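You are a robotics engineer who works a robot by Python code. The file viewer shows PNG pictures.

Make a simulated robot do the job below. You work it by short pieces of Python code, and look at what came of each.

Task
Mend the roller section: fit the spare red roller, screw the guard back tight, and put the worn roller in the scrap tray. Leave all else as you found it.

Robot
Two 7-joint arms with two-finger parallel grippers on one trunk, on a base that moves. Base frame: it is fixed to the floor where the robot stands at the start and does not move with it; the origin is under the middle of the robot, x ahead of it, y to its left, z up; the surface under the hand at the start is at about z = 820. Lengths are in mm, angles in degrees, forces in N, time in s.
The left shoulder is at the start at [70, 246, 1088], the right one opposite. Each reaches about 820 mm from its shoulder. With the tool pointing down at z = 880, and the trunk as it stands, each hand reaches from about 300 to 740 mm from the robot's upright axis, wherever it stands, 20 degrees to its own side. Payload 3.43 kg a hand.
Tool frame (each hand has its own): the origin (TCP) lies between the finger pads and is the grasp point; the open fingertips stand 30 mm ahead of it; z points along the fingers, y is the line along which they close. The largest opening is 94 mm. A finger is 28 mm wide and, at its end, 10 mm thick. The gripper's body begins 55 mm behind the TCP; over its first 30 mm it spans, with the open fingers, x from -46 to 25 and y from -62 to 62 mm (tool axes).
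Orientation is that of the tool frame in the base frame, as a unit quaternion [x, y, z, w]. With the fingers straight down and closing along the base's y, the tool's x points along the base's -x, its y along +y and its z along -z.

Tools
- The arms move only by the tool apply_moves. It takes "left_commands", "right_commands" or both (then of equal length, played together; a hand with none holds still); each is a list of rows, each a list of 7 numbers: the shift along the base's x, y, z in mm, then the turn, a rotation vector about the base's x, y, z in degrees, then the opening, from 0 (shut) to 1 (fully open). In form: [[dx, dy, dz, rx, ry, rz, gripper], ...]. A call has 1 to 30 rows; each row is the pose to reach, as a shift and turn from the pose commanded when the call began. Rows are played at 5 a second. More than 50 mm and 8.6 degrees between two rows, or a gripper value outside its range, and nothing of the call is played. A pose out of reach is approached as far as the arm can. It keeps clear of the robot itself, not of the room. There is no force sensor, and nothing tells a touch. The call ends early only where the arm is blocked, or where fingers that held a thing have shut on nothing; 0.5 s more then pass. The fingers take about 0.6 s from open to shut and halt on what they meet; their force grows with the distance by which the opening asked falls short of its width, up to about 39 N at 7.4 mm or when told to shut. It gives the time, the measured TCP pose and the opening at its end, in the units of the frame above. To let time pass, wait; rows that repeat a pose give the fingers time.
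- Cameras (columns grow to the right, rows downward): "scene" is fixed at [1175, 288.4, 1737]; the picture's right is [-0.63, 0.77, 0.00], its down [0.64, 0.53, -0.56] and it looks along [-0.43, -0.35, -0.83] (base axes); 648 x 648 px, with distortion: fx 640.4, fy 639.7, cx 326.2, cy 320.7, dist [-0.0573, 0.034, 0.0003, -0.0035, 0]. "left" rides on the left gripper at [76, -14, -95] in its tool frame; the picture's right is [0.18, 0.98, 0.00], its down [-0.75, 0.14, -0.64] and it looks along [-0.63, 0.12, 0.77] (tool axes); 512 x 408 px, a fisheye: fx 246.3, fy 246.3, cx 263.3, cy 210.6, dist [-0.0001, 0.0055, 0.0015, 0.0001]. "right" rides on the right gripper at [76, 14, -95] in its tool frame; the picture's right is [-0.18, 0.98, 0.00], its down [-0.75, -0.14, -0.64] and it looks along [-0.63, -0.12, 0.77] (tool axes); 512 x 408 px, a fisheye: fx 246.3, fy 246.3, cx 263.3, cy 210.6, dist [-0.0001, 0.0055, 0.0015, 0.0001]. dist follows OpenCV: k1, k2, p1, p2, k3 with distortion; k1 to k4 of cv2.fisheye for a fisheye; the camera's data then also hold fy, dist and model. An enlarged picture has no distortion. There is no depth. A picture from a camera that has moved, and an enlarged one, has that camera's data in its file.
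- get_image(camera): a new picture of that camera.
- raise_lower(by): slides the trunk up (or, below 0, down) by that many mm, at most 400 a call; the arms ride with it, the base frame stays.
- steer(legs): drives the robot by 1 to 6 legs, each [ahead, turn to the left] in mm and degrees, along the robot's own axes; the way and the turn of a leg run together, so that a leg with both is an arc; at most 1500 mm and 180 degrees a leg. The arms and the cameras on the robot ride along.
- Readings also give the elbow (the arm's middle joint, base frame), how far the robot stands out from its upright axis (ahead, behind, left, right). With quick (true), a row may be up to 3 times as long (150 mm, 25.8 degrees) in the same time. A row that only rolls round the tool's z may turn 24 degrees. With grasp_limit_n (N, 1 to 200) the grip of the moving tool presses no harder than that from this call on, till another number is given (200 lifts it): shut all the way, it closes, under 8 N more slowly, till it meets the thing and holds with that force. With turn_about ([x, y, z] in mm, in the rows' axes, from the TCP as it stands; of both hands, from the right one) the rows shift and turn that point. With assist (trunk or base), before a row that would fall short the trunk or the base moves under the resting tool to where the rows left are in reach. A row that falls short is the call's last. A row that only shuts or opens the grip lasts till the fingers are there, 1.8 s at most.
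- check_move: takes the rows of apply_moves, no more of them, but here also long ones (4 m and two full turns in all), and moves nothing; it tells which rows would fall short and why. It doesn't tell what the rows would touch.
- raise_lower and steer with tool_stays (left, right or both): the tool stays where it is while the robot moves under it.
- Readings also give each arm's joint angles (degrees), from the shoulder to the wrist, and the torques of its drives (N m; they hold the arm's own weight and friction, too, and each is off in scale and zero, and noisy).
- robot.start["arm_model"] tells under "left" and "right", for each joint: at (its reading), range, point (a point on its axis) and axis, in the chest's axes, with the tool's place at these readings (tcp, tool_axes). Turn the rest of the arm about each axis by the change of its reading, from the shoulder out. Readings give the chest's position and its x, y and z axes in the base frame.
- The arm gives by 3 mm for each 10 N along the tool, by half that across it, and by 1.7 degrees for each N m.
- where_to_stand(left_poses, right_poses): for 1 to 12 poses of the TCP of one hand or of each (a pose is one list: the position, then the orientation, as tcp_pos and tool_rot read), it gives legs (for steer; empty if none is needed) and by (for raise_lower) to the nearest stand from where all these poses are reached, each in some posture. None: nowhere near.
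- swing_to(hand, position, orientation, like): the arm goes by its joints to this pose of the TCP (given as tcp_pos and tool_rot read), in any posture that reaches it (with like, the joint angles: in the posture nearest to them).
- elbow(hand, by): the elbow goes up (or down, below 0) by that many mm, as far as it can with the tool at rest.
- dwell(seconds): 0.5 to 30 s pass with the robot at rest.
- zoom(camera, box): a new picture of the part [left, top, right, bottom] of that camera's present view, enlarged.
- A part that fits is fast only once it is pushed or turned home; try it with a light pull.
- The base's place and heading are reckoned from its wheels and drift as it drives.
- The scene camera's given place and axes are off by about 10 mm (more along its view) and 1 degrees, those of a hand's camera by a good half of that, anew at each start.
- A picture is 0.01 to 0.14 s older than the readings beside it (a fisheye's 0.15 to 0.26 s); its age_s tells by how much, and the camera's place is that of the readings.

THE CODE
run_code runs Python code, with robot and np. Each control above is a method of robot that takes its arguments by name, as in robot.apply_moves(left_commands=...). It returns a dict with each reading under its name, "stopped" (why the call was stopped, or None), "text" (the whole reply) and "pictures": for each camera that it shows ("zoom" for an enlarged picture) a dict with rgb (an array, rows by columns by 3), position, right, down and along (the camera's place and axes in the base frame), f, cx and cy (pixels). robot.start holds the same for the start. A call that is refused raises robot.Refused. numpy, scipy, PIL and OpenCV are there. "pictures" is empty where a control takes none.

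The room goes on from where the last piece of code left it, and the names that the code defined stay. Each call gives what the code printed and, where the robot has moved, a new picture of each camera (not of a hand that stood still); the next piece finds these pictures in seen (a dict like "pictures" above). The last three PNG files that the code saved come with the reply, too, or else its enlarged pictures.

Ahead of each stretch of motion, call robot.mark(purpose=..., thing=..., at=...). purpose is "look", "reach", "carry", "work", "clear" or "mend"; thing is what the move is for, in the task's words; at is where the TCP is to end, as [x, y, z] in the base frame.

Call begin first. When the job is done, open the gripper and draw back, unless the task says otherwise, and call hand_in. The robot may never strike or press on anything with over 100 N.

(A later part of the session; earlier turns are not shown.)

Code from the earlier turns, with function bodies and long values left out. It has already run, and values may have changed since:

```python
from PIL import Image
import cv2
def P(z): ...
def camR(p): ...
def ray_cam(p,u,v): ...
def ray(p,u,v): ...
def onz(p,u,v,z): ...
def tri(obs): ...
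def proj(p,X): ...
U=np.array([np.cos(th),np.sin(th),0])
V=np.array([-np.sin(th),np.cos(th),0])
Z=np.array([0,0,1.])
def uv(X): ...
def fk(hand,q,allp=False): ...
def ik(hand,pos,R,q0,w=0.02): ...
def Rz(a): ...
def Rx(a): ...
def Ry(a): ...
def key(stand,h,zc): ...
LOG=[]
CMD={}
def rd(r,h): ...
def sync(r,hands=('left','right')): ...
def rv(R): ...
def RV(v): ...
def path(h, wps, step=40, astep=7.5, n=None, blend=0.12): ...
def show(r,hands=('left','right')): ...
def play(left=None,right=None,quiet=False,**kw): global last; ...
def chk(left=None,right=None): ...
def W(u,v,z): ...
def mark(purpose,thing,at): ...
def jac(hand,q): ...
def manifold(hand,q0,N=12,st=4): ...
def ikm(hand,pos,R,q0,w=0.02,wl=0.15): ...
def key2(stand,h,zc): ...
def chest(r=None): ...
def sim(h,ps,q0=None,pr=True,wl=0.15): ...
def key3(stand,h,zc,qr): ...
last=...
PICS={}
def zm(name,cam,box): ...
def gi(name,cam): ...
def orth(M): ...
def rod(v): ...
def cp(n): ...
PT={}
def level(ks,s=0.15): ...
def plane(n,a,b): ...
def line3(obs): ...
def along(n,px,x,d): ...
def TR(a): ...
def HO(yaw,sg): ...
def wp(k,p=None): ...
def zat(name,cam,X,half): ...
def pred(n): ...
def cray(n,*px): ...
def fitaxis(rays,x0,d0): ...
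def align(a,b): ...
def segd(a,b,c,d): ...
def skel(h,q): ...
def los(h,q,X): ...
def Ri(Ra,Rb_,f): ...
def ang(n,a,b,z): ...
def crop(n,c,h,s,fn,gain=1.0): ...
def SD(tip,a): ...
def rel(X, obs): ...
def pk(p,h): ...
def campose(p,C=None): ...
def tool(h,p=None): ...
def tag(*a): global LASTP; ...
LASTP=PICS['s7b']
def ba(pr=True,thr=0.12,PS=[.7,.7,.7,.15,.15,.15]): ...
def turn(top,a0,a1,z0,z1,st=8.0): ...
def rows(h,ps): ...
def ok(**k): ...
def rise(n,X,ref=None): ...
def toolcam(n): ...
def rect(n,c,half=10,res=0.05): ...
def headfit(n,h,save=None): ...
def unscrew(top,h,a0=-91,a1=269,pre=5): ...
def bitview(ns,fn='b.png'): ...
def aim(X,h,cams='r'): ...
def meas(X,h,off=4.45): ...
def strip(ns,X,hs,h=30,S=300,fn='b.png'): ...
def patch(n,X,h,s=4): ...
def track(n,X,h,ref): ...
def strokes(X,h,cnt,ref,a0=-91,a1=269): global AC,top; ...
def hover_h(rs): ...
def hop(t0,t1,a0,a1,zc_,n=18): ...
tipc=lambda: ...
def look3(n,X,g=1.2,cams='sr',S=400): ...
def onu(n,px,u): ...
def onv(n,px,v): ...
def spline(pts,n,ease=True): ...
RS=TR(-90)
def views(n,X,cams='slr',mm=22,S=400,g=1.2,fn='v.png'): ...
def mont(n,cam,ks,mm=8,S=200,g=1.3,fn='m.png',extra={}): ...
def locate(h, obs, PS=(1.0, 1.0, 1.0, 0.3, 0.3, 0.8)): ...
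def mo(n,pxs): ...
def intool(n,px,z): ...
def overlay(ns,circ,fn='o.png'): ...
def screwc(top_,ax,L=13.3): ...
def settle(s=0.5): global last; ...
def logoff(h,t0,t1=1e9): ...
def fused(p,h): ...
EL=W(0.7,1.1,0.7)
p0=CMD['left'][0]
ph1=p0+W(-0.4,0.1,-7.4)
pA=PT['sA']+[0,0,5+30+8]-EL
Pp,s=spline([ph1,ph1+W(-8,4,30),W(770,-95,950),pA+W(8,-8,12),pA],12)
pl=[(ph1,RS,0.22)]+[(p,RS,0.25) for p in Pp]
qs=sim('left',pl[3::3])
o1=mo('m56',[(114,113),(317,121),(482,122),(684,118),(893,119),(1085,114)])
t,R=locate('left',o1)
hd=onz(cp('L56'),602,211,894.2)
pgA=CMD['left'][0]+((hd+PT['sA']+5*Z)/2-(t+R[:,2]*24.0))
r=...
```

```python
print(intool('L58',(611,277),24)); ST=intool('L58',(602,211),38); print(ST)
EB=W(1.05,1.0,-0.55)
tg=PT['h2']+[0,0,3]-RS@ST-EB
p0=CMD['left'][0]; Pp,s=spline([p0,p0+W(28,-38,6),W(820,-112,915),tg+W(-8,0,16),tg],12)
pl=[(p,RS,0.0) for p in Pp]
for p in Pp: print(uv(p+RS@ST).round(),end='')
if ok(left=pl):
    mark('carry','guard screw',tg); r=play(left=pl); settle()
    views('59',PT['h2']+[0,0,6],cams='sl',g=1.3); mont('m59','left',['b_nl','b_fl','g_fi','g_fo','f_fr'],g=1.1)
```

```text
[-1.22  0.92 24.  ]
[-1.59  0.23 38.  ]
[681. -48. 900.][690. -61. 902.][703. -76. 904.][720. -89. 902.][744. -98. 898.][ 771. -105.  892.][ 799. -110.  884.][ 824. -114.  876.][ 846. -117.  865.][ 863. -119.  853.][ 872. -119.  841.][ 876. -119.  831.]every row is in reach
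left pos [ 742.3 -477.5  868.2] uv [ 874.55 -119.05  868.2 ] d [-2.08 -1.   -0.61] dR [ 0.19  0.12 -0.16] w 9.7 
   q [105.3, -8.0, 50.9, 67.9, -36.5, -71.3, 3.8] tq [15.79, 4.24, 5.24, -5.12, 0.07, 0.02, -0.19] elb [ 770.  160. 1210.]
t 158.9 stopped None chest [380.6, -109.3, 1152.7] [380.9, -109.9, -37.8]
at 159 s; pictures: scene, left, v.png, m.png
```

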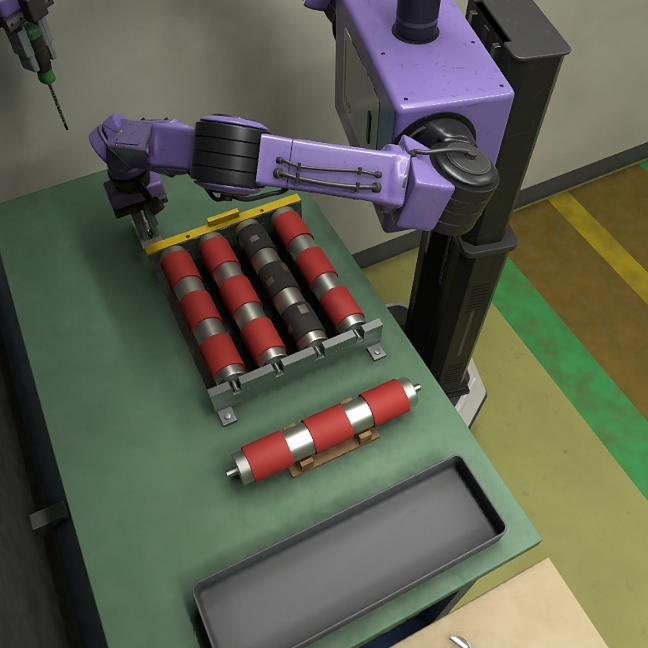

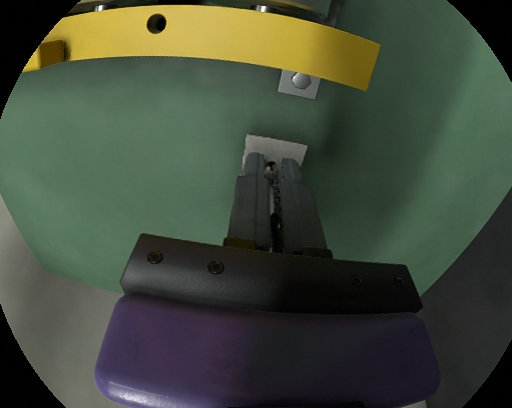

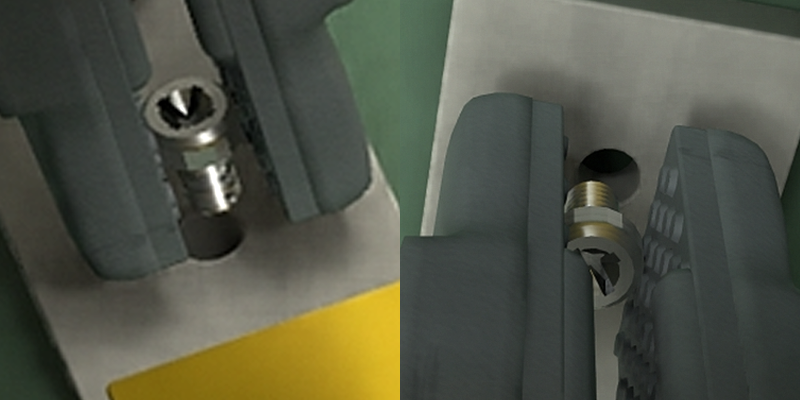

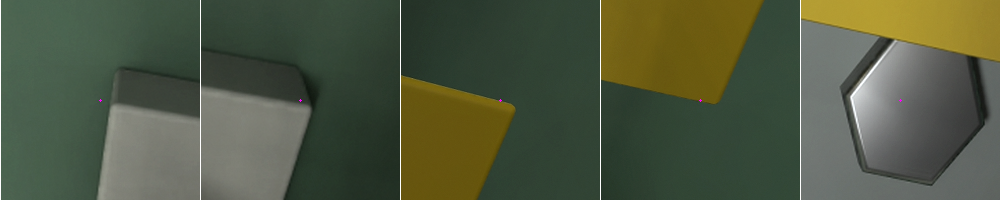

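```python
o1=mo('m59',[(111,102),(312,109),(517,106),(718,104),(916,105)])
t,R=locate('left',o1+[('L59',PT['h2'],(609.5,176)),('S59','L:cp',(189,257)),('S59','L:cm',(291,223))])
print('hole in tool',R.T@(PT['h2']-t)-ST, 'pred',proj(cp('L59'),[PT['h2'],t+R@ST]),proj(cp('S59'),[PT['h2'],t+R@ST]))
e=rel(PT['h2'],[('S59',(212,238),(214,197),0),('L59',(609.5,176),(592,202),0)])
```

```text
corr [-0.82  0.34 -0.52  0.06  0.03  0.31] res mm [0.17 0.22 0.07 0.14 0.02 0.28 0.1  0.15]
true-cmd uv [-0.5  -0.86 -0.31] rot uv [0.13 0.01 0.18] at tips [-0.5  -0.79 -0.31]
hole in tool [1.76 1.55 3.24] pred [[607.05 176.56]
 [590.91 202.41]] [[212.31 236.66]
 [214.42 201.49]]
rel uvz [-1.79 -1.01  4.78] res [0.12 0.12]
at 159 s; pictures: none, as the robot has not moved
```

```python
p1=CMD['left'][0]+W(1.5,1.5,-1.7)
r=play(left=[(p1,RS,0.0)]); settle(); views('60',PT['h2']+[0,0,4],cams='sl',g=1.5,mm=14)
```

```text
left pos [ 745.9 -477.4  867.2] uv [ 877.77 -117.44  867.2 ] d [-0.48 -1.63  0.09] dR [ 0.    0.   -0.16] w 9.7 
   q [105.2, -7.9, 50.7, 67.8, -36.6, -71.2, 3.6] tq [14.89, 4.33, 5.3, -5.55, 0.09, -0.03, -0.26] elb [ 771.  164. 1210.]
t 159.9 stopped None chest [380.7, -109.3, 1152.7] [380.9, -109.9, -37.8]
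at 160 s; pictures: scene, v.png
```

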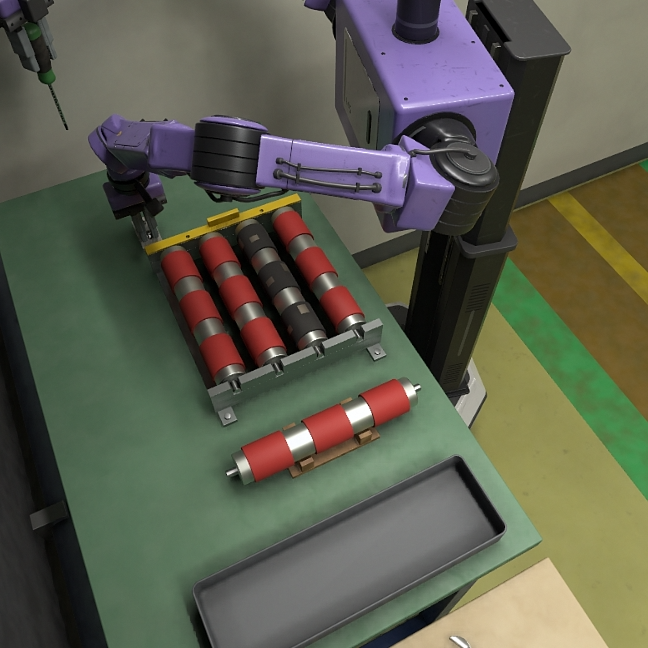

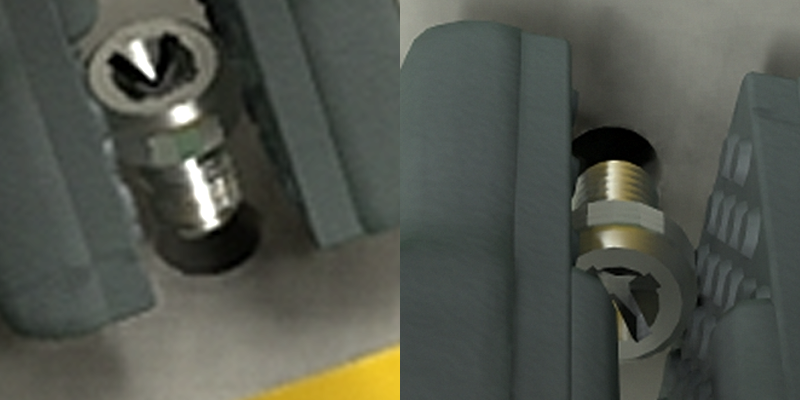

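```python
e=rel(PT['h2'],[('S60',(209,237),(202,208),0),('L60',(611,169),(615,195),0)])
def atz(n,X,pref,pt,dz):
    p=cp(n); q=np.array(pt,float)-pref+proj(p,X)[0]; return uv(onz(p,*q,X[2]+dz)-X)
for dz in (1.5,2.5,3.5): print(dz,atz('S60',PT['h2'],(209,237),(202,208),dz),atz('L60',PT['h2'],(611,169),(615,195),dz))
c=(atz('S60',PT['h2'],(209,237),(202,208),2.1)+atz('L60',PT['h2'],(611,169),(615,195),2.1))/2
if np.linalg.norm(c[:2])<1.2:
    ph2=p1+W(-c[0],-c[1],-2.1-6)
    mark('carry','guard screw',ph2); r=play(left=[(ph2+[0,0,z],RS,0.0) for z in (7.6,5,2.3,0)]); settle()
    views('61',PT['h2']+[0,0,4],cams='sl',g=1.5,mm=14)
```

```text
rel uvz [ 0.06 -0.12  3.04] res [0.29 0.28]
1.5 [-0.27 -1.39  1.5 ] [ 0.5  -1.17  1.5 ]
2.5 [-0.21 -0.42  2.5 ] [ 0.38 -0.59  2.5 ]
3.5 [-0.14  0.55  3.5 ] [ 0.25 -0.02  3.5 ]
left pos [ 747.6 -476.3  864.3] uv [ 878.85 -115.72  864.3 ] d [ 0.97 -1.31  5.29] dR [-0.16  0.04 -0.07] w 9.7 
   q [104.8, -7.9, 50.4, 67.6, -36.9, -70.6, 3.2] tq [11.17, 3.82, 2.25, -3.22, 0.04, -0.2, -0.16] elb [ 772.  164. 1208.]
t 161.9 stopped None chest [380.2, -107.8, 1153.6] [380.9, -109.9, -37.8]
at 162 s; pictures: scene, left, v.png
```

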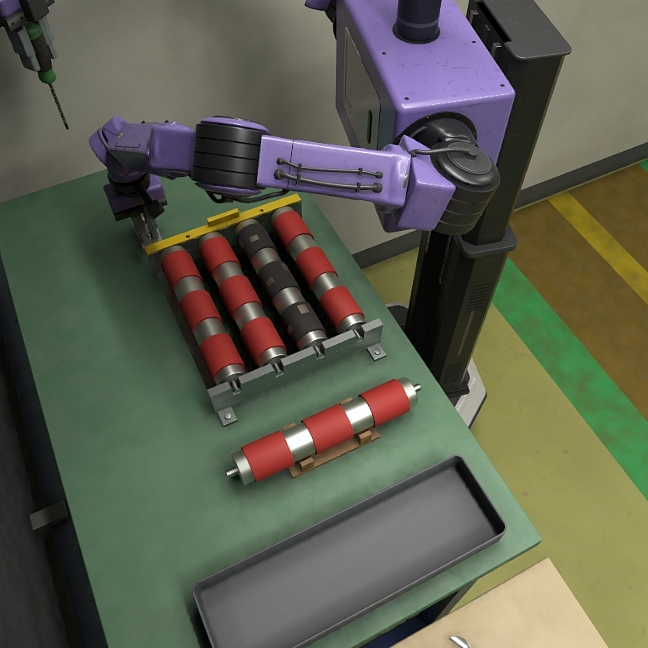

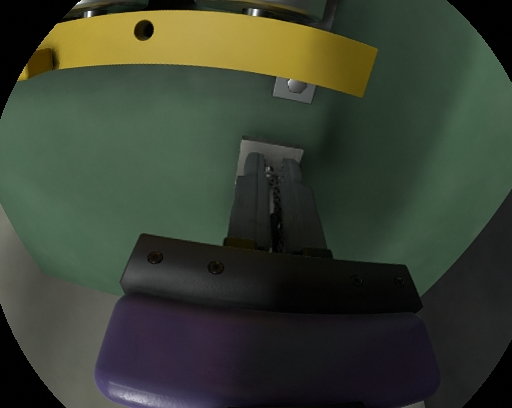

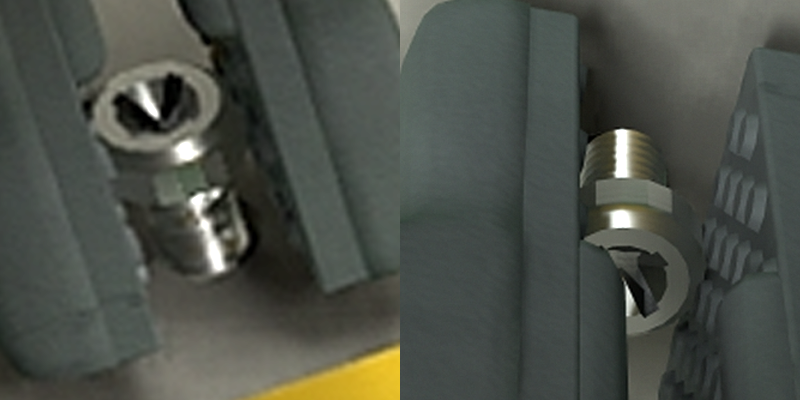

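```python
c=atz('S61',PT['h2'],(209,237),(206,247),0); print(c)
pn=ph2+W(-c[0]-0.1,-c[1],0)
mark('mend','guard screw',pn); r=play(left=[(ph2+[0,0,4.5],RS,0.0),(pn+[0,0,4.5],RS,0.0),(pn+[0,0,3],RS,0.0),(pn+[0,0,1],RS,0.0)]); settle(); ph2=pn
views('62',PT['h2']+[0,0,4],cams='sl',g=1.5,mm=14)
```

```text
[0.47 0.81 0.  ]
left pos [ 747.3 -475.9  864.4] uv [ 878.41 -115.49  864.4 ] d [ 1.52 -0.42  4.39] dR [ 0.    0.   -0.07] w 9.7 
   q [104.9, -8.0, 50.2, 67.7, -36.7, -70.5, 3.2] tq [11.55, 2.64, 3.21, -4.36, 0.19, 0.02, -0.26] elb [ 778.  165. 1204.]
t 163.5 stopped None chest [380.4, -107.7, 1153.6] [380.9, -109.9, -37.8]
at 164 s; pictures: scene, v.png
```

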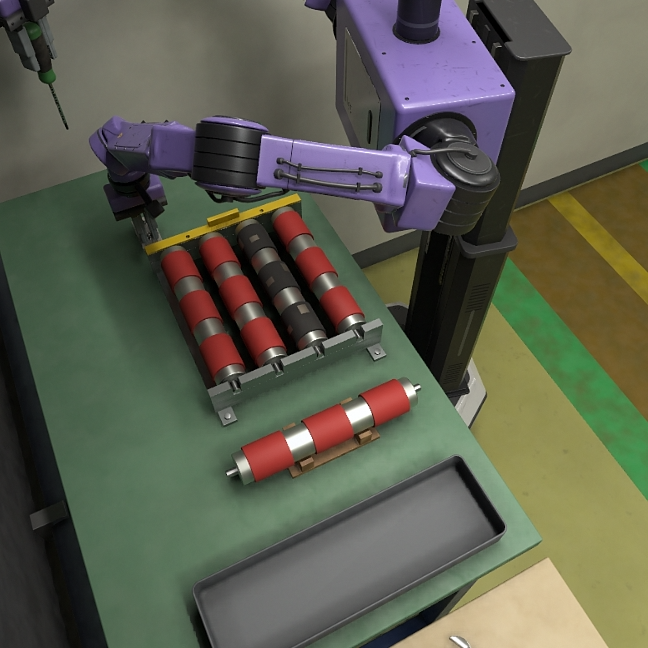

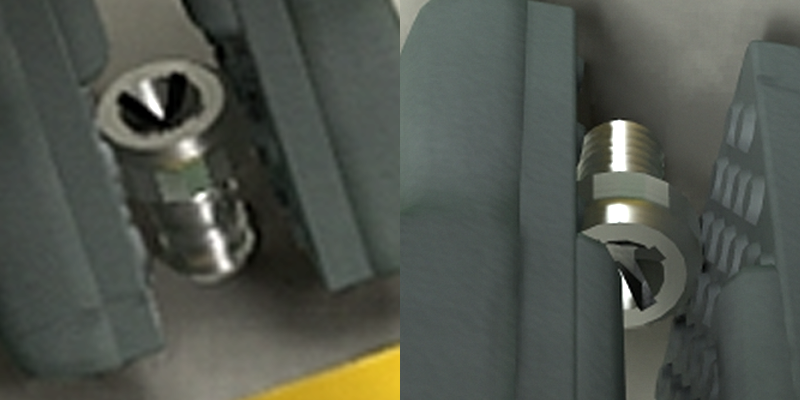

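```python
def wrect(n,X,half=8,res=0.04,g=1.5):
    gg=np.arange(-half,half,res); G=X+gg[None,:,None]*U-gg[:,None,None]*V
    q=proj(cp(n),G.reshape(-1,3)).reshape(len(gg),len(gg),2).astype(np.float32); return np.clip(cv2.remap(PICS[n]['rgb'],q[...,0],q[...,1],cv2.INTER_CUBIC)*float(g),0,255).astype(np.uint8)
def wshow(ns,X,r_=3.4,fn='w.png',half=7,res=0.04,g=1.5):
    ims=[]
    for i,n in enumerate(ns):
        im=wrect(n,X[i] if isinstance(X,list) else X,half,res,g); c=im.shape[0]//2
        for a in np.linspace(0,2*np.pi,25): cv2.circle(im,(int(round(c+r_/res*np.cos(a))),int(round(c+r_/res*np.sin(a)))),1,(0,255,255),-1)
        ims.append(im)
    Image.fromarray(np.hstack(ims)).save(fn)
wshow(['s7a','s62','l59'],PT['h2'],g=1.2); mont('m62','left',['b_nl','b_fl','g_fi','g_fo','f_fr'],g=1.1)
```

```text
at 164 s; pictures: w.png, m.png
```

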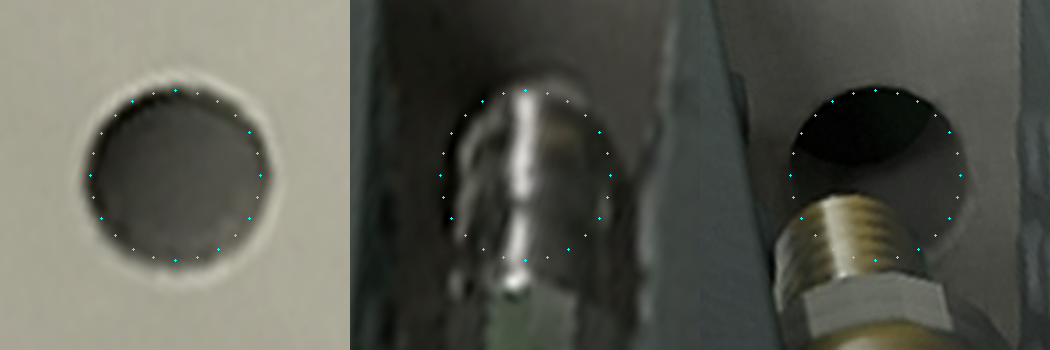

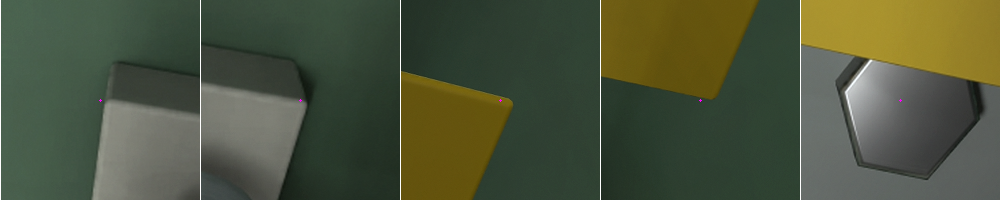

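```python
t,R=locate('left',mo('m62',[(104,99),(307,106),(514,101),(714,100),(911,100)]))
print('block plane in tool z',(R.T@(PT['h2']-t)))
pn=ph2+W(-0.15,-0.9,0)
r=play(left=[(ph2+[0,0,6.5],RS,0.0),(pn+[0,0,6.5],RS,0.0)]); settle(); ph2=pn
views('63',PT['h2']+[0,0,4],cams='sl',g=1.5,mm=14); mont('m63','left',['b_nl','b_fl','g_fi','g_fo','f_fr'],g=1.1); wshow(['l62','s63','l63'],PT['h2'],g=1.6)
```

```text
corr [-0.36 -0.13 -0.65  0.08 -0.01  0.44] res mm [0.11 0.19 0.06 0.14 0.06]
true-cmd uv [ 1.22 -0.03  4.12] rot uv [0.1  0.01 0.35] at tips [1.21 0.03 4.12]
block plane in tool z [-2.12 -0.78 36.87]
left pos [ 745.9 -477.5  866.1] uv [ 877.82 -117.53  866.1 ] d [ 0.64 -1.26  0.59] dR [ 0.04  0.16 -0.32] w 9.7 
   q [105.2, -8.1, 50.3, 67.6, -36.3, -70.8, 3.3] tq [15.2, 3.27, 5.42, -5.54, 0.18, -0.11, -0.15] elb [ 773.  162. 1206.]
t 164.9 stopped None chest [380.9, -109.2, 1152.5] [380.9, -109.9, -37.8]
at 165 s; pictures: scene, v.png, m.png, w.png
```

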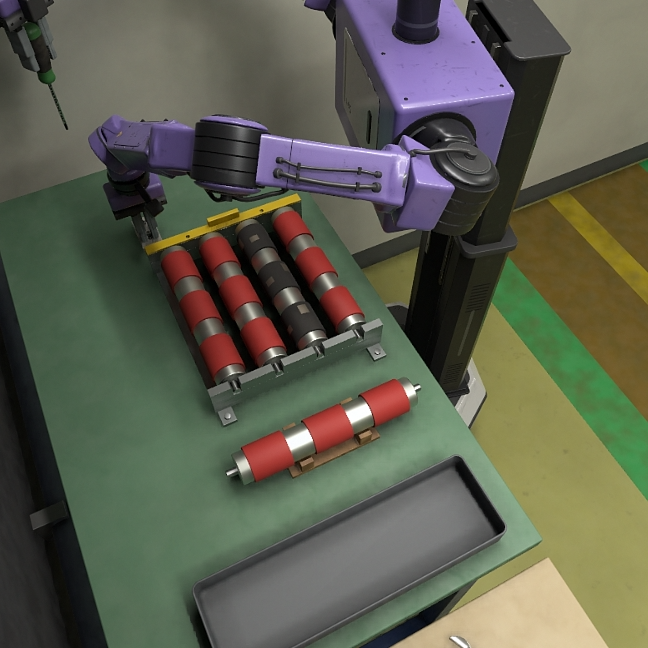

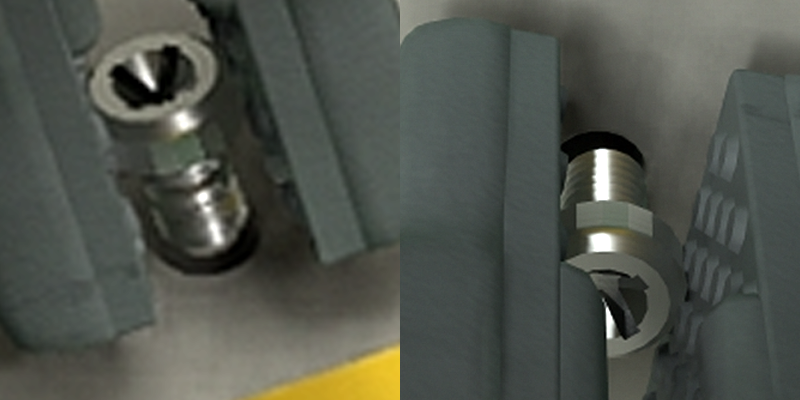

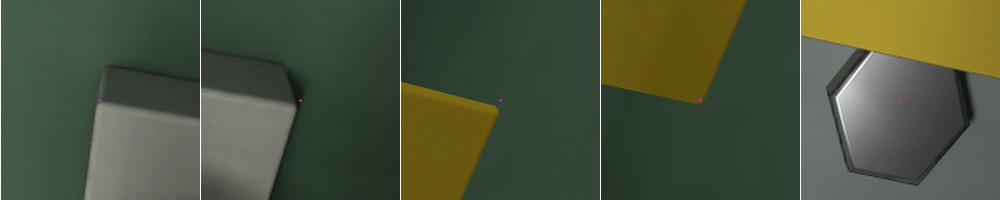

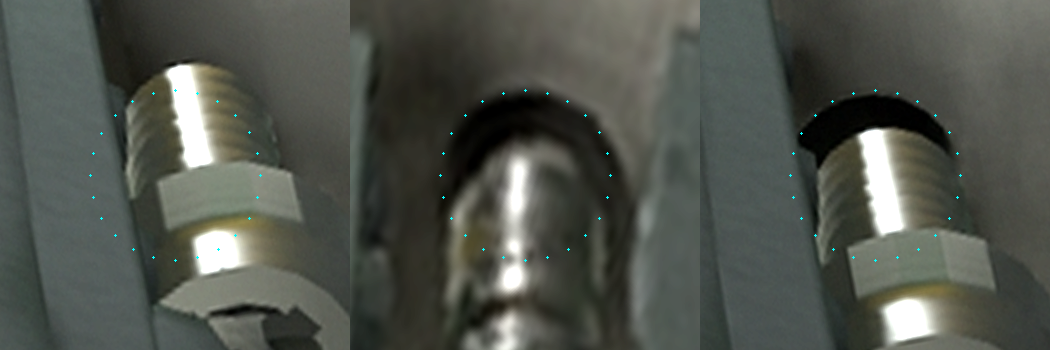

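```python
pn=ph2+W(-0.15,-0.55,0)
mark('carry','guard screw',pn); r=play(left=[(pn+[0,0,z],RS,0.0) for z in (6.2,4.5,2.5,0.5)]); settle(); ph2=pn
views('64',PT['h2']+[0,0,4],cams='sl',g=1.5,mm=14)
```

```text
left pos [ 744.4 -476.7  860.5] uv [ 876.12 -117.44  860.5 ] d [-0.49 -0.03  0.99] dR [-0.06  0.1  -0.07] w 9.7 
   q [104.7, -8.4, 49.9, 67.6, -36.8, -70.0, 3.2] tq [14.95, 3.4, 4.82, -5.4, 0.01, -0.11, -0.24] elb [ 772.  161. 1205.]
t 166.6 stopped None chest [380.8, -109.2, 1152.5] [380.9, -109.9, -37.8]
at 167 s; pictures: scene, left, v.png
```

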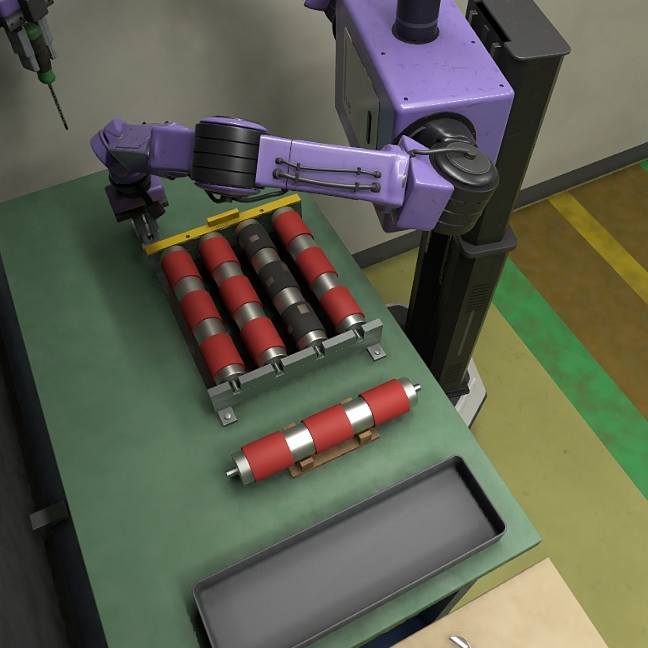

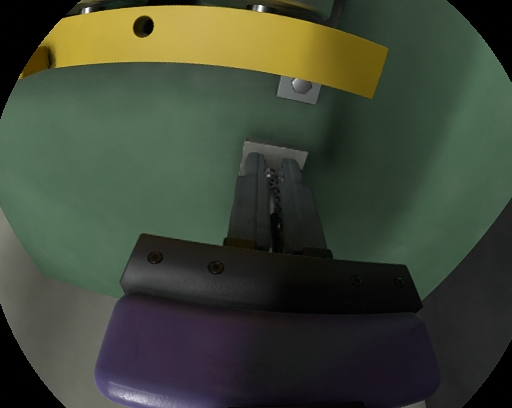

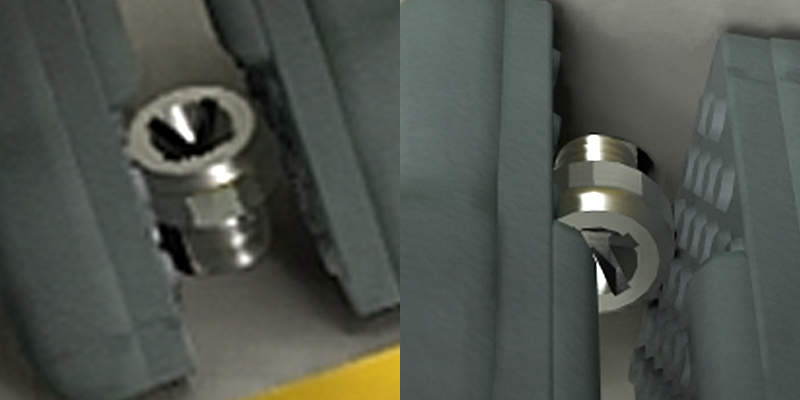

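```python
print([uv(tri([(cp('r40'),*a),(cp('s40'),*b)])[0]) for a,b in (((104,216),(412,277)),((384,372),(232,337)),((356,412),(221,322)),((76,262),(403,262)))])
pG=W(746.7,-39.5,919.3)-W(0,0.8,0.5); p0=CMD['left'][0]
Pp,s=spline([p0,p0+W(-3,1,35),W(810,-65,952),pG+W(4,-1,22),pG],13)
gs=np.interp(np.arange(13),[1,7],[0.24,0.83])
pl=[(p0,RS,0.22)]+[(p,RS,float(g)) for p,g in zip(Pp,gs)]
for p,R,g in pl: print(uv(p-30*Z).round(),round(g*94),end='; ')
if ok(left=pl):
    mark('reach','guard',pG); r=play(left=pl+[(pG,RS,0.0)],grasp_limit_n=25)
    views('65b',(PT['h1']+PT['h2'])/2,cams='s',fn='a.png',S=300,mm=35)
    views('65',W(747,-36,890),cams='sl',g=1.3,mm=50); mont('m65','left',['g_ni','g_no','g_fi','g_fo','hA','hB'],g=1.1)
```

```text
[array([717.95, -37.55, 903.15]), array([775.81, -37.42, 903.69]), array([776.6 , -45.95, 902.69]), array([718.03, -46.4 , 901.84])]
[ 877. -117.  830.] 21; [ 876. -117.  839.] 23; [ 875. -117.  852.] 23; [ 873. -116.  866.] 32; [ 867. -111.  881.] 41; [ 855. -100.  898.] 50; [838. -86. 912.] 60; [820. -72. 921.] 69; [802. -60. 922.] 78; [778. -51. 919.] 78; [759. -44. 915.] 78; [750. -41. 910.] 78; [747. -40. 899.] 78; [747. -40. 889.] 78; every row is in reach
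left pos [ 660.7 -351.9  919.5] uv [747.52 -39.71 919.5 ] d [0.99 0.19 0.7 ] dR [ 0.19  0.12 -0.07] w 59.4 
   q [126.9, 3.5, 52.4, 110.7, -42.8, -58.6, 21.2] tq [12.14, 5.25, 5.38, -4.9, -0.08, 0.03, -0.14] elb [ 753.  228. 1314.]
t 171.5 stopped None chest [380.7, -108.9, 1152.5] [380.9, -109.9, -37.8]
at 172 s; pictures: scene, left, a.png, v.png, m.png
```

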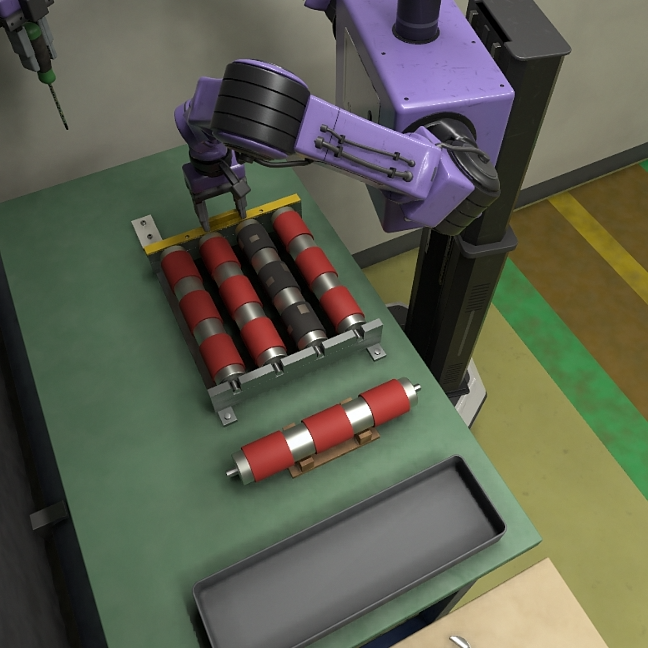

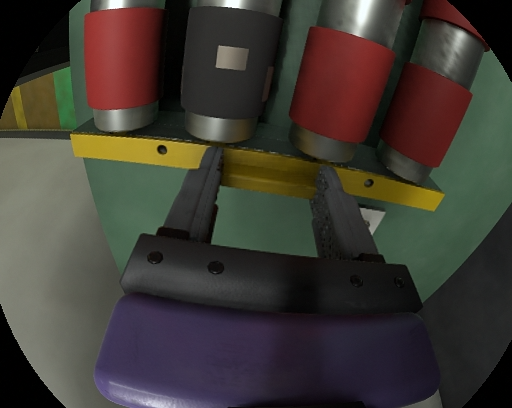

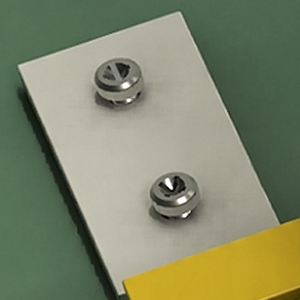

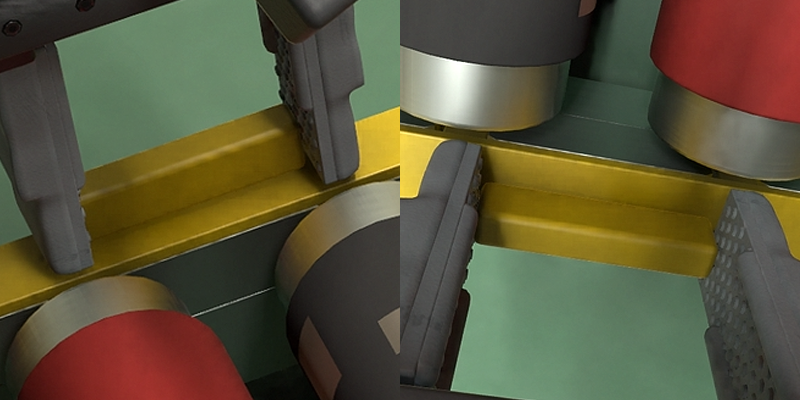

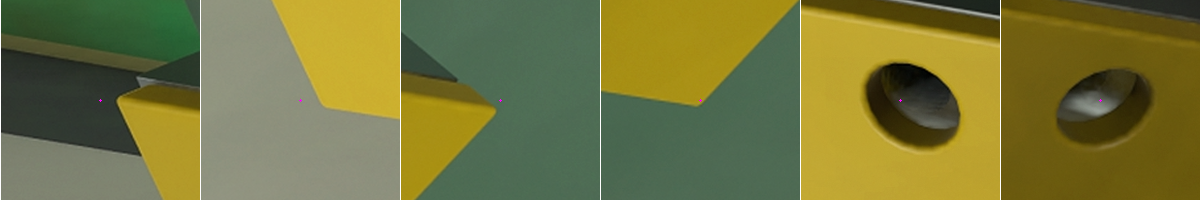

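```python
RD=PT['sB']-PT['sA']; RD[2]=0; RD/=np.linalg.norm(RD); RN=np.cross(Z,RD); print(uv(RD)*1000)
pG2=pG+RD*126+RN*0.3
Pp,s=spline([pG,pG+5*Z-RN*1.5+RD*3,pG+7*Z-RN*2.5+RD*63,pG2+5*Z-RN*1.0-RD*3,pG2+2*Z],8)
pl=[(pG+3*Z-RN*0.7,RS,0.0)]+[(p,RS,0.0) for p in Pp]+[(pG2-0.3*Z,RS,0.0)]
if ok(left=pl):
    mark('carry','guard',pG2); r=play(left=pl); settle()
    views('66',W(722,-36,883),cams='sl',g=1.2,mm=25); views('66b',W(890,-36,883),cams='sl',g=1.2,mm=50,fn='a.png')
```

```text
[999.99   3.46   0.  ]
every row is in reach
STOPPED t: 173.0
left_tcp_pos: [663.0, -359.5, 924.4]
left_tool_rot: [0.846, 0.532, -0.022, -0.041]
left_gripper_width: 63.3
left_joint angles: [123.8, 5.3, 53.8, 106.6, -36.5, -63.4, 15.9]
left_joint torques: [16.08, 11.73, -3.37, -16.32, -5.48, -1.9, -0.31]
left_elbow: [784.3, -108.3, 1297.6]
right_tcp_pos: [736.9, -655.6, 1159.6]
right_tool_rot: [0.767, -0.641, 0.004, 0.0]
right_gripper_width: 29.9
right_joint angles: [114.8, 25.9, 80.2, 55.2, -25.7, -129.8, -61.8]
right_joint torques: [18.7, 0.53, 6.41, -1.39, 0.04, -0.15, 0.01]
right_elbow: [419.9, -579.7, 1260.9]
left joints allow a turn about the tool's z of: [240.0, -110.0]
trunk travel left (down, up): [-732.0, 108.0]
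robot x, y, heading: [380.6, -109.6, -37.8]
stands out: [688.0, 272.0, 320.0, 417.0]
chest position: [382.7, -108.5, 1151.2]
chest axes: [[0.7887, -0.6148, -0.0009], [0.6148, 0.7887, -0.0003], [0.0009, -0.0003, 1.0]]
stopped in row 6 (left hand): the arm was blocked; the commanded pose is now the measured one
left pos [ 663.  -359.5  924.4] uv [752.81 -45.62 924.4 ] d [-111.21   45.18    5.9 ] dR [ 2.61  4.65 -0.67] w 63.3 
   q [123.8, 5.3, 53.8, 106.6, -36.5, -63.4, 15.9] tq [16.08, 11.73, -3.37, -16.32, -5.48, -1.9, -0.31] elb [ 757.  233. 1298.]
t 173.0 stopped stopped in row 6 (left hand): the arm was blocked; the commanded pose is now the measured one chest [382.7, -108.5, 1151.2] [380.6, -109.6, -37.8]
at 174 s; pictures: scene, right, left, v.png, a.png
```

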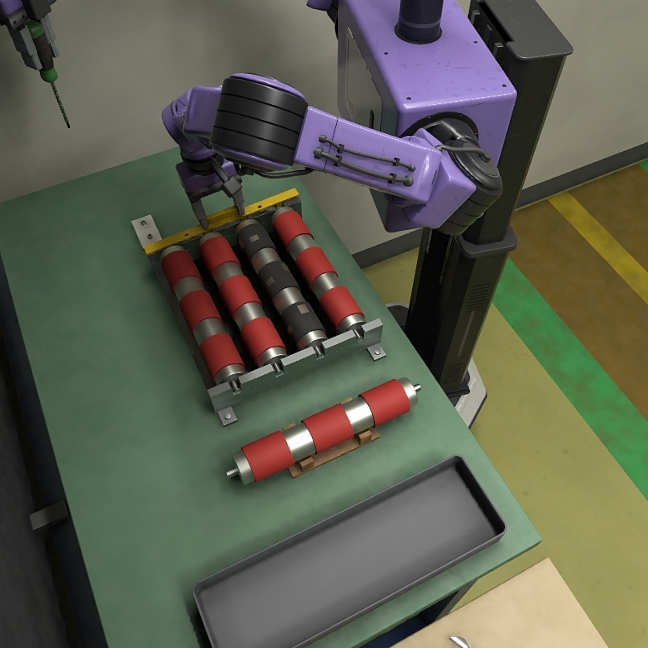

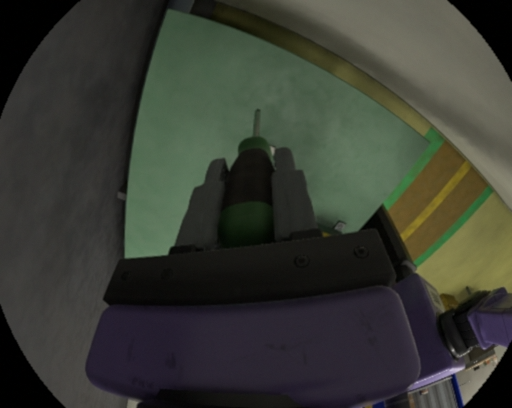

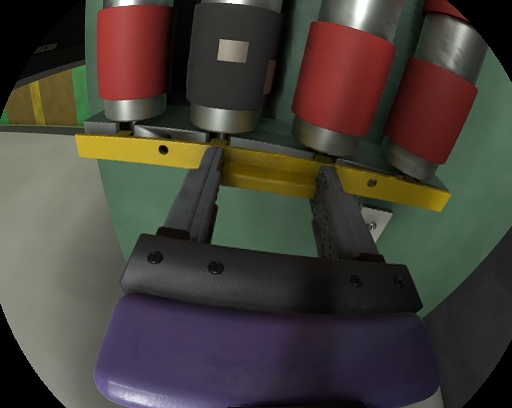

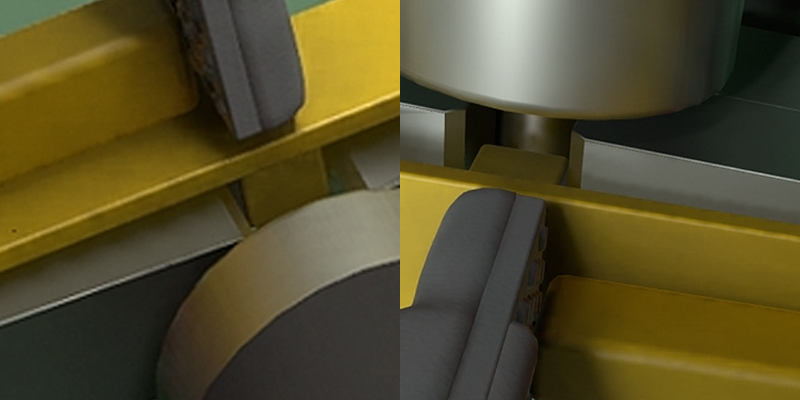

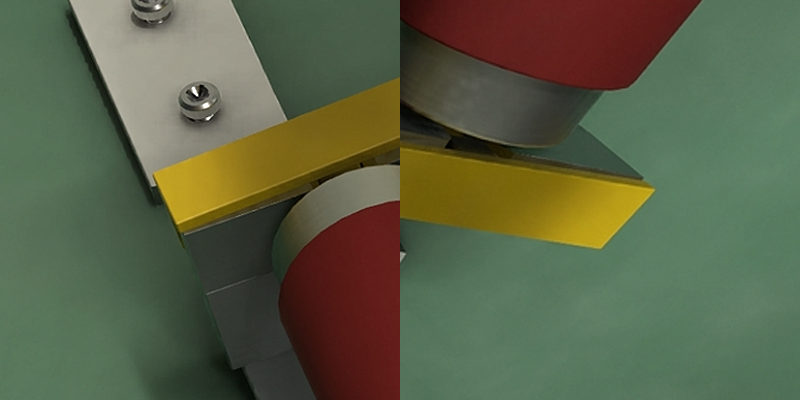

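```python
_play=play
def play(left=None,right=None,**kw):
    r=_play(left=left,right=right,**kw)
    if r['stopped'] and 'measured' in r['stopped']: sync(r,[h for h,p in (('left',left),('right',right)) if p])
    return r
print(last['text'])
oldL=list(CMD['left']); p_=LASTP; t,R=p_['rd']['left']; ob,Rb=p_['chest']; f,Rf=fk('left',p_['q']['left']); CMD['left'][0],CMD['left'][1]=(0.6*t+0.4*(Rb@f+ob)),orth(R+Rb@Rf)
print(uv(CMD['left'][0]-pG),uv(rv(CMD['left'][1]@RS.T)))
show(last,['right'])
zm('l66w','left',[70,90,260,210]); zat('s66w','scene',W(680,-36,885),54)
```

```text
t: 173.7
left_tcp_pos: [660.9, -358.0, 924.6]
left_tool_rot: [0.846, 0.532, -0.015, -0.035]
left_gripper_width: 60.1
left_joint angles: [124.1, 4.8, 53.4, 106.7, -37.0, -63.2, 16.2]
left_joint torques: [14.68, 8.28, 0.49, -10.93, -2.77, -1.03, -0.25]
left_elbow: [788.4, -109.6, 1301.3]
right_tcp_pos: [731.6, -653.1, 1160.9]
right_tool_rot: [0.766, -0.642, 0.006, 0.001]
right_gripper_width: 29.9
right_joint angles: [114.9, 25.9, 80.1, 55.4, -25.7, -129.9, -61.6]
right_joint torques: [17.16, 0.13, 6.06, -1.14, -0.1, 0.01, -0.03]
right_elbow: [416.9, -579.5, 1262.3]
trunk travel left (down, up): [-732.0, 108.0]
robot x, y, heading: [381.1, -106.5, -38.0]
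stands out: [683.0, 272.0, 316.0, 419.0]
chest position: [377.5, -107.2, 1151.4]
chest axes: [[0.7881, -0.6156, 0.0032], [0.6156, 0.7881, 0.0012], [-0.0032, 0.001, 1.0]]
[ 3.81 -4.61  5.45] [ 0.73  4.32 -0.72]
right pos [ 731.6 -653.1 1160.9] uv [ 939.07 -282.72 1160.9 ] d [-5.75  2.33  0.2 ] dR [-0.54 -0.05  0.06] w 29.9 
   q [114.9, 25.9, 80.1, 55.4, -25.7, -129.9, -61.6] tq [17.16, 0.13, 6.06, -1.14, -0.1, 0.01, -0.03] elb [ 623. -349. 1262.]
t 173.7 stopped None chest [377.5, -107.2, 1151.4] [381.1, -106.5, -38.0]
at 174 s; pictures: 512_zoom.png, 514_zoom.png
```

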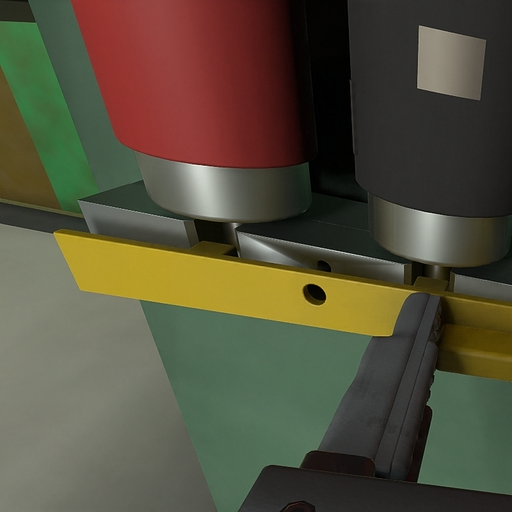

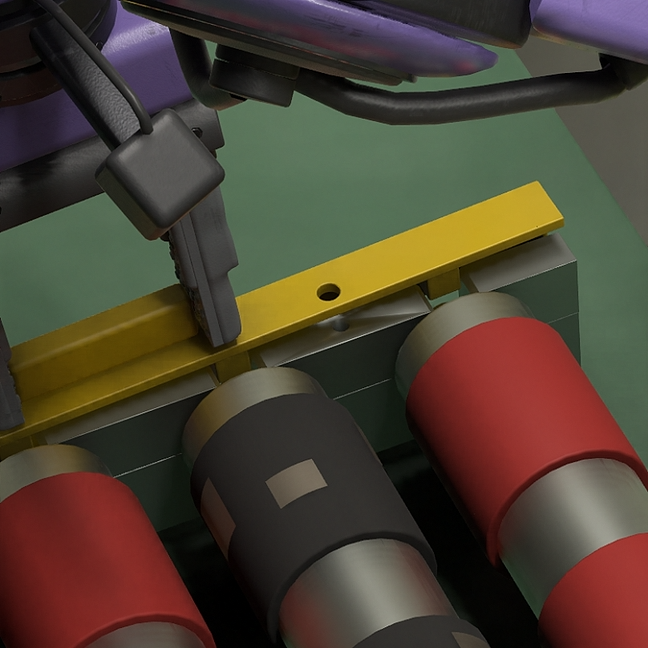

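```python
mark('mend','guard',pG+30*Z)
r=settle(1.0); show(r); print(r['chest axes'])
```

```text
left pos [ 660.9 -357.9  924.5] uv [750.23 -45.06 924.5 ] d [-0.31 -0.02  0.25] dR [-0.06 -0.16  0.04] w 60.1 
   q [124.1, 4.8, 53.4, 106.7, -37.1, -63.2, 16.2] tq [15.43, 9.8, 0.87, -11.39, -3.0, -1.2, -0.27] elb [ 757.  229. 1303.]
right pos [ 731.7 -653.  1160.9] uv [ 939.12 -282.59 1160.9 ] d [-5.65  2.43  0.2 ] dR [-0.62 -0.14  0.14] w 29.9 
   q [114.9, 25.9, 80.1, 55.4, -25.7, -129.9, -61.6] tq [17.32, -0.58, 5.85, -1.46, -0.03, -0.06, -0.02] elb [ 623. -349. 1262.]
t 174.7 stopped None chest [377.6, -107.1, 1151.3] [381.0, -106.5, -38.0]
[[0.7881, -0.6155, 0.003], [0.6155, 0.7881, 0.0011], [-0.003, 0.001, 1.0]]
at 175 s; pictures: scene
```

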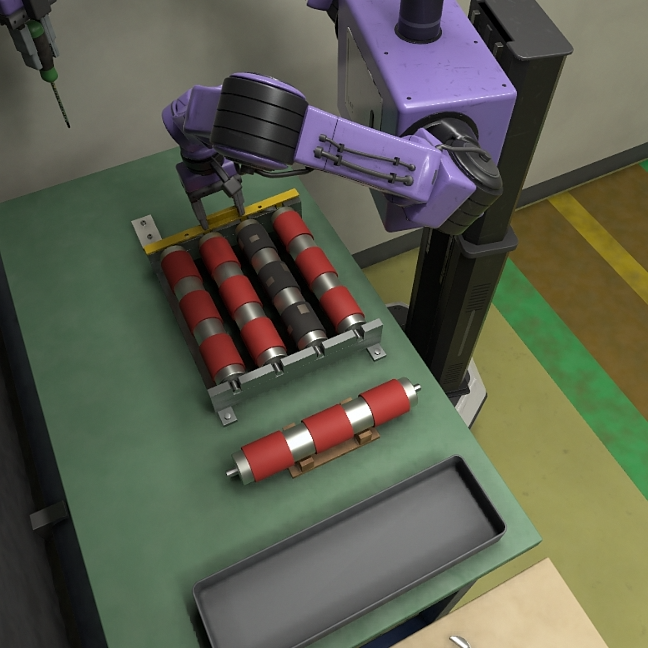

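```python
CMD['left'][0],CMD['left'][1]=rd(LOG[-1][0],'left')
tg=pG+W(-1.5,-2.5,9)
r=play(left=path('left',[(tg,RS,0.0)],step=6,astep=3)); r=settle(); show(r); print(r['chest axes'])
views('67',W(700,-36,885),cams='sl',g=1.2,mm=70)
```

```text
left pos [ 661.2 -353.7  925.4] uv [748.73 -41.13 925.4 ] d [ 3.91  0.03 -2.4 ] dR [-0.19 -0.12 -0.07] w 59.5 
   q [128.1, 3.4, 52.3, 110.8, -41.9, -58.5, 20.6] tq [15.64, 8.02, 3.56, -9.05, -1.89, -0.79, -0.21] elb [ 744.  228. 1316.]
t 175.8 stopped None chest [378.0, -107.7, 1150.7] [381.1, -106.6, -38.0]
left pos [ 661.  -353.6  925.7] uv [748.51 -41.12 925.7 ] d [ 3.71  0.13 -2.1 ] dR [-0.26 -0.44 -0.16] w 59.5 
   q [128.2, 3.3, 52.3, 110.8, -42.0, -58.4, 20.8] tq [15.18, 7.83, 3.38, -8.96, -1.72, -0.86, -0.21] elb [ 745.  226. 1319.]
right pos [ 733.6 -655.3 1159.8] uv [ 941.81 -283.87 1159.8 ] d [-3.75  0.13 -0.9 ] dR [-0.38 -0.03  0.14] w 29.9 
   q [114.9, 25.9, 80.1, 55.4, -25.7, -129.9, -61.7] tq [17.04, 0.0, 5.91, -1.21, -0.03, -0.06, 0.0] elb [ 623. -349. 1262.]
t 176.3 stopped None chest [377.8, -107.6, 1150.8] [381.0, -106.5, -38.0]
[[0.7881, -0.6155, 0.0009], [0.6155, 0.7881, 0.0006], [-0.0011, 0.0001, 1.0]]
at 176 s; pictures: scene, left, v.png
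```

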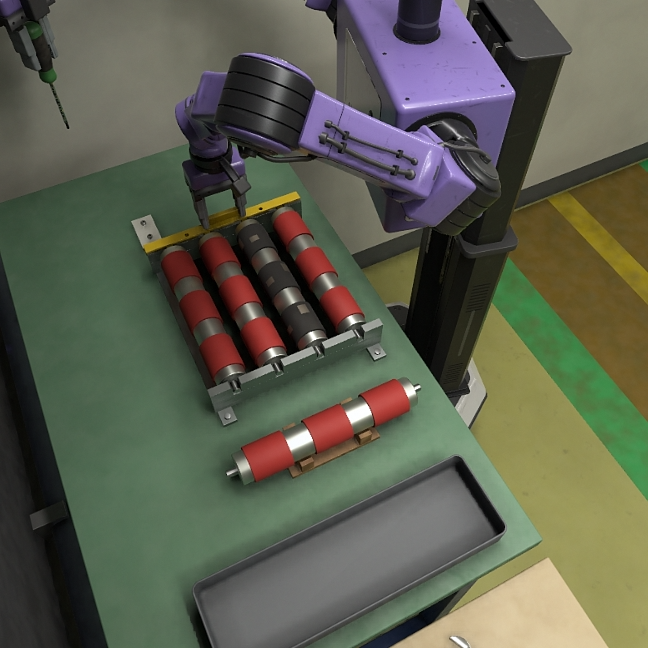

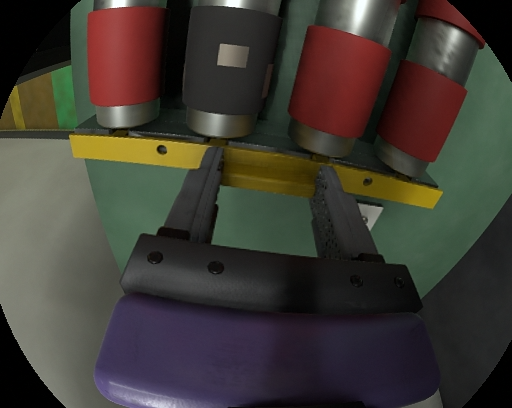

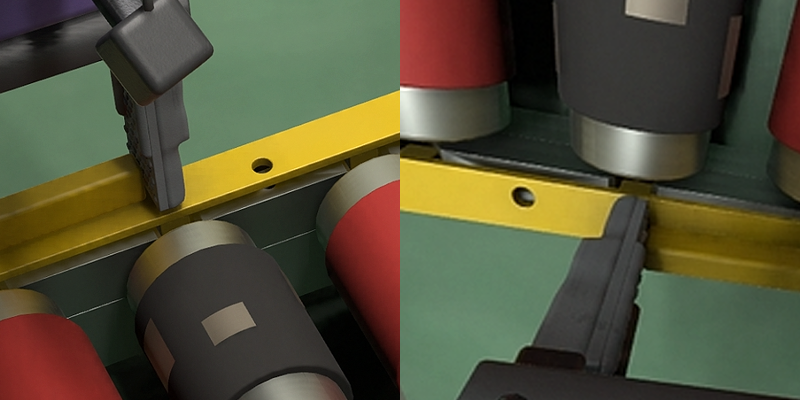

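```python
tg=CMD['left'][0]+W(-5.5,0,1)
r=play(left=path('left',[(tg,RS,0.0)],step=5)); 
if abs(r['left_joint torques'][4])<0.8:
    tg=tg+W(0,0,26); r=play(left=path('left',[(tg,RS,0.0)],step=8)); r=settle(); show(r); print(r['chest axes'])
    views('68',W(700,-36,895),cams='sl',g=1.2,mm=70,S=500)
```

```text
left pos [ 659.5 -353.6  924.8] uv [747.15 -41.75 924.8 ] d [ 7.19 -2.2  -4.  ] dR [-0.67 -1.51 -0.07] w 59.5 
   q [129.4, 2.7, 52.3, 111.7, -42.8, -57.8, 22.0] tq [12.21, 5.94, 5.19, -5.76, -0.22, -0.01, -0.22] elb [ 739.  225. 1321.]
t 177.2 stopped None chest [379.3, -108.2, 1151.3] [381.1, -106.5, -38.0]
left pos [ 660.5 -353.1  951.5] uv [747.84 -40.88 951.5 ] d [ 8.19 -1.7  -3.3 ] dR [-0.67 -1.51 -0.07] w 59.5 
   q [132.3, 4.6, 54.1, 112.4, -38.9, -60.9, 21.2] tq [12.02, 6.39, 5.85, -5.98, 0.17, -0.11, -0.23] elb [ 735.  235. 1334.]
t 178.8 stopped None chest [379.6, -108.2, 1151.3] [381.0, -106.5, -38.0]
left pos [ 660.7 -353.5  951.9] uv [748.19 -41.16 951.9 ] d [ 8.39 -2.1  -2.9 ] dR [-0.67 -1.51 -0.07] w 59.5 
   q [132.3, 4.6, 54.1, 112.3, -38.9, -60.9, 21.1] tq [11.17, 5.98, 5.56, -5.91, 0.06, -0.04, -0.22] elb [ 735.  235. 1334.]
right pos [ 735.4 -655.7 1158.8] uv [ 943.61 -283.47 1158.8 ] d [-1.95 -0.27 -1.9 ] dR [-0.4   0.13  0.14] w 29.9 
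   q [114.9, 25.9, 80.1, 55.4, -25.7, -129.8, -61.7] tq [17.18, -0.27, 5.9, -1.29, -0.02, -0.06, -0.01] elb [ 623. -349. 1262.]
t 179.3 stopped None chest [379.6, -108.3, 1151.3] [381.0, -106.5, -38.0]
[[0.7882, -0.6155, -0.0004], [0.6155, 0.7882, 0.0001], [0.0002, -0.0004, 1.0]]
at 179 s; pictures: scene, left, v.png
```

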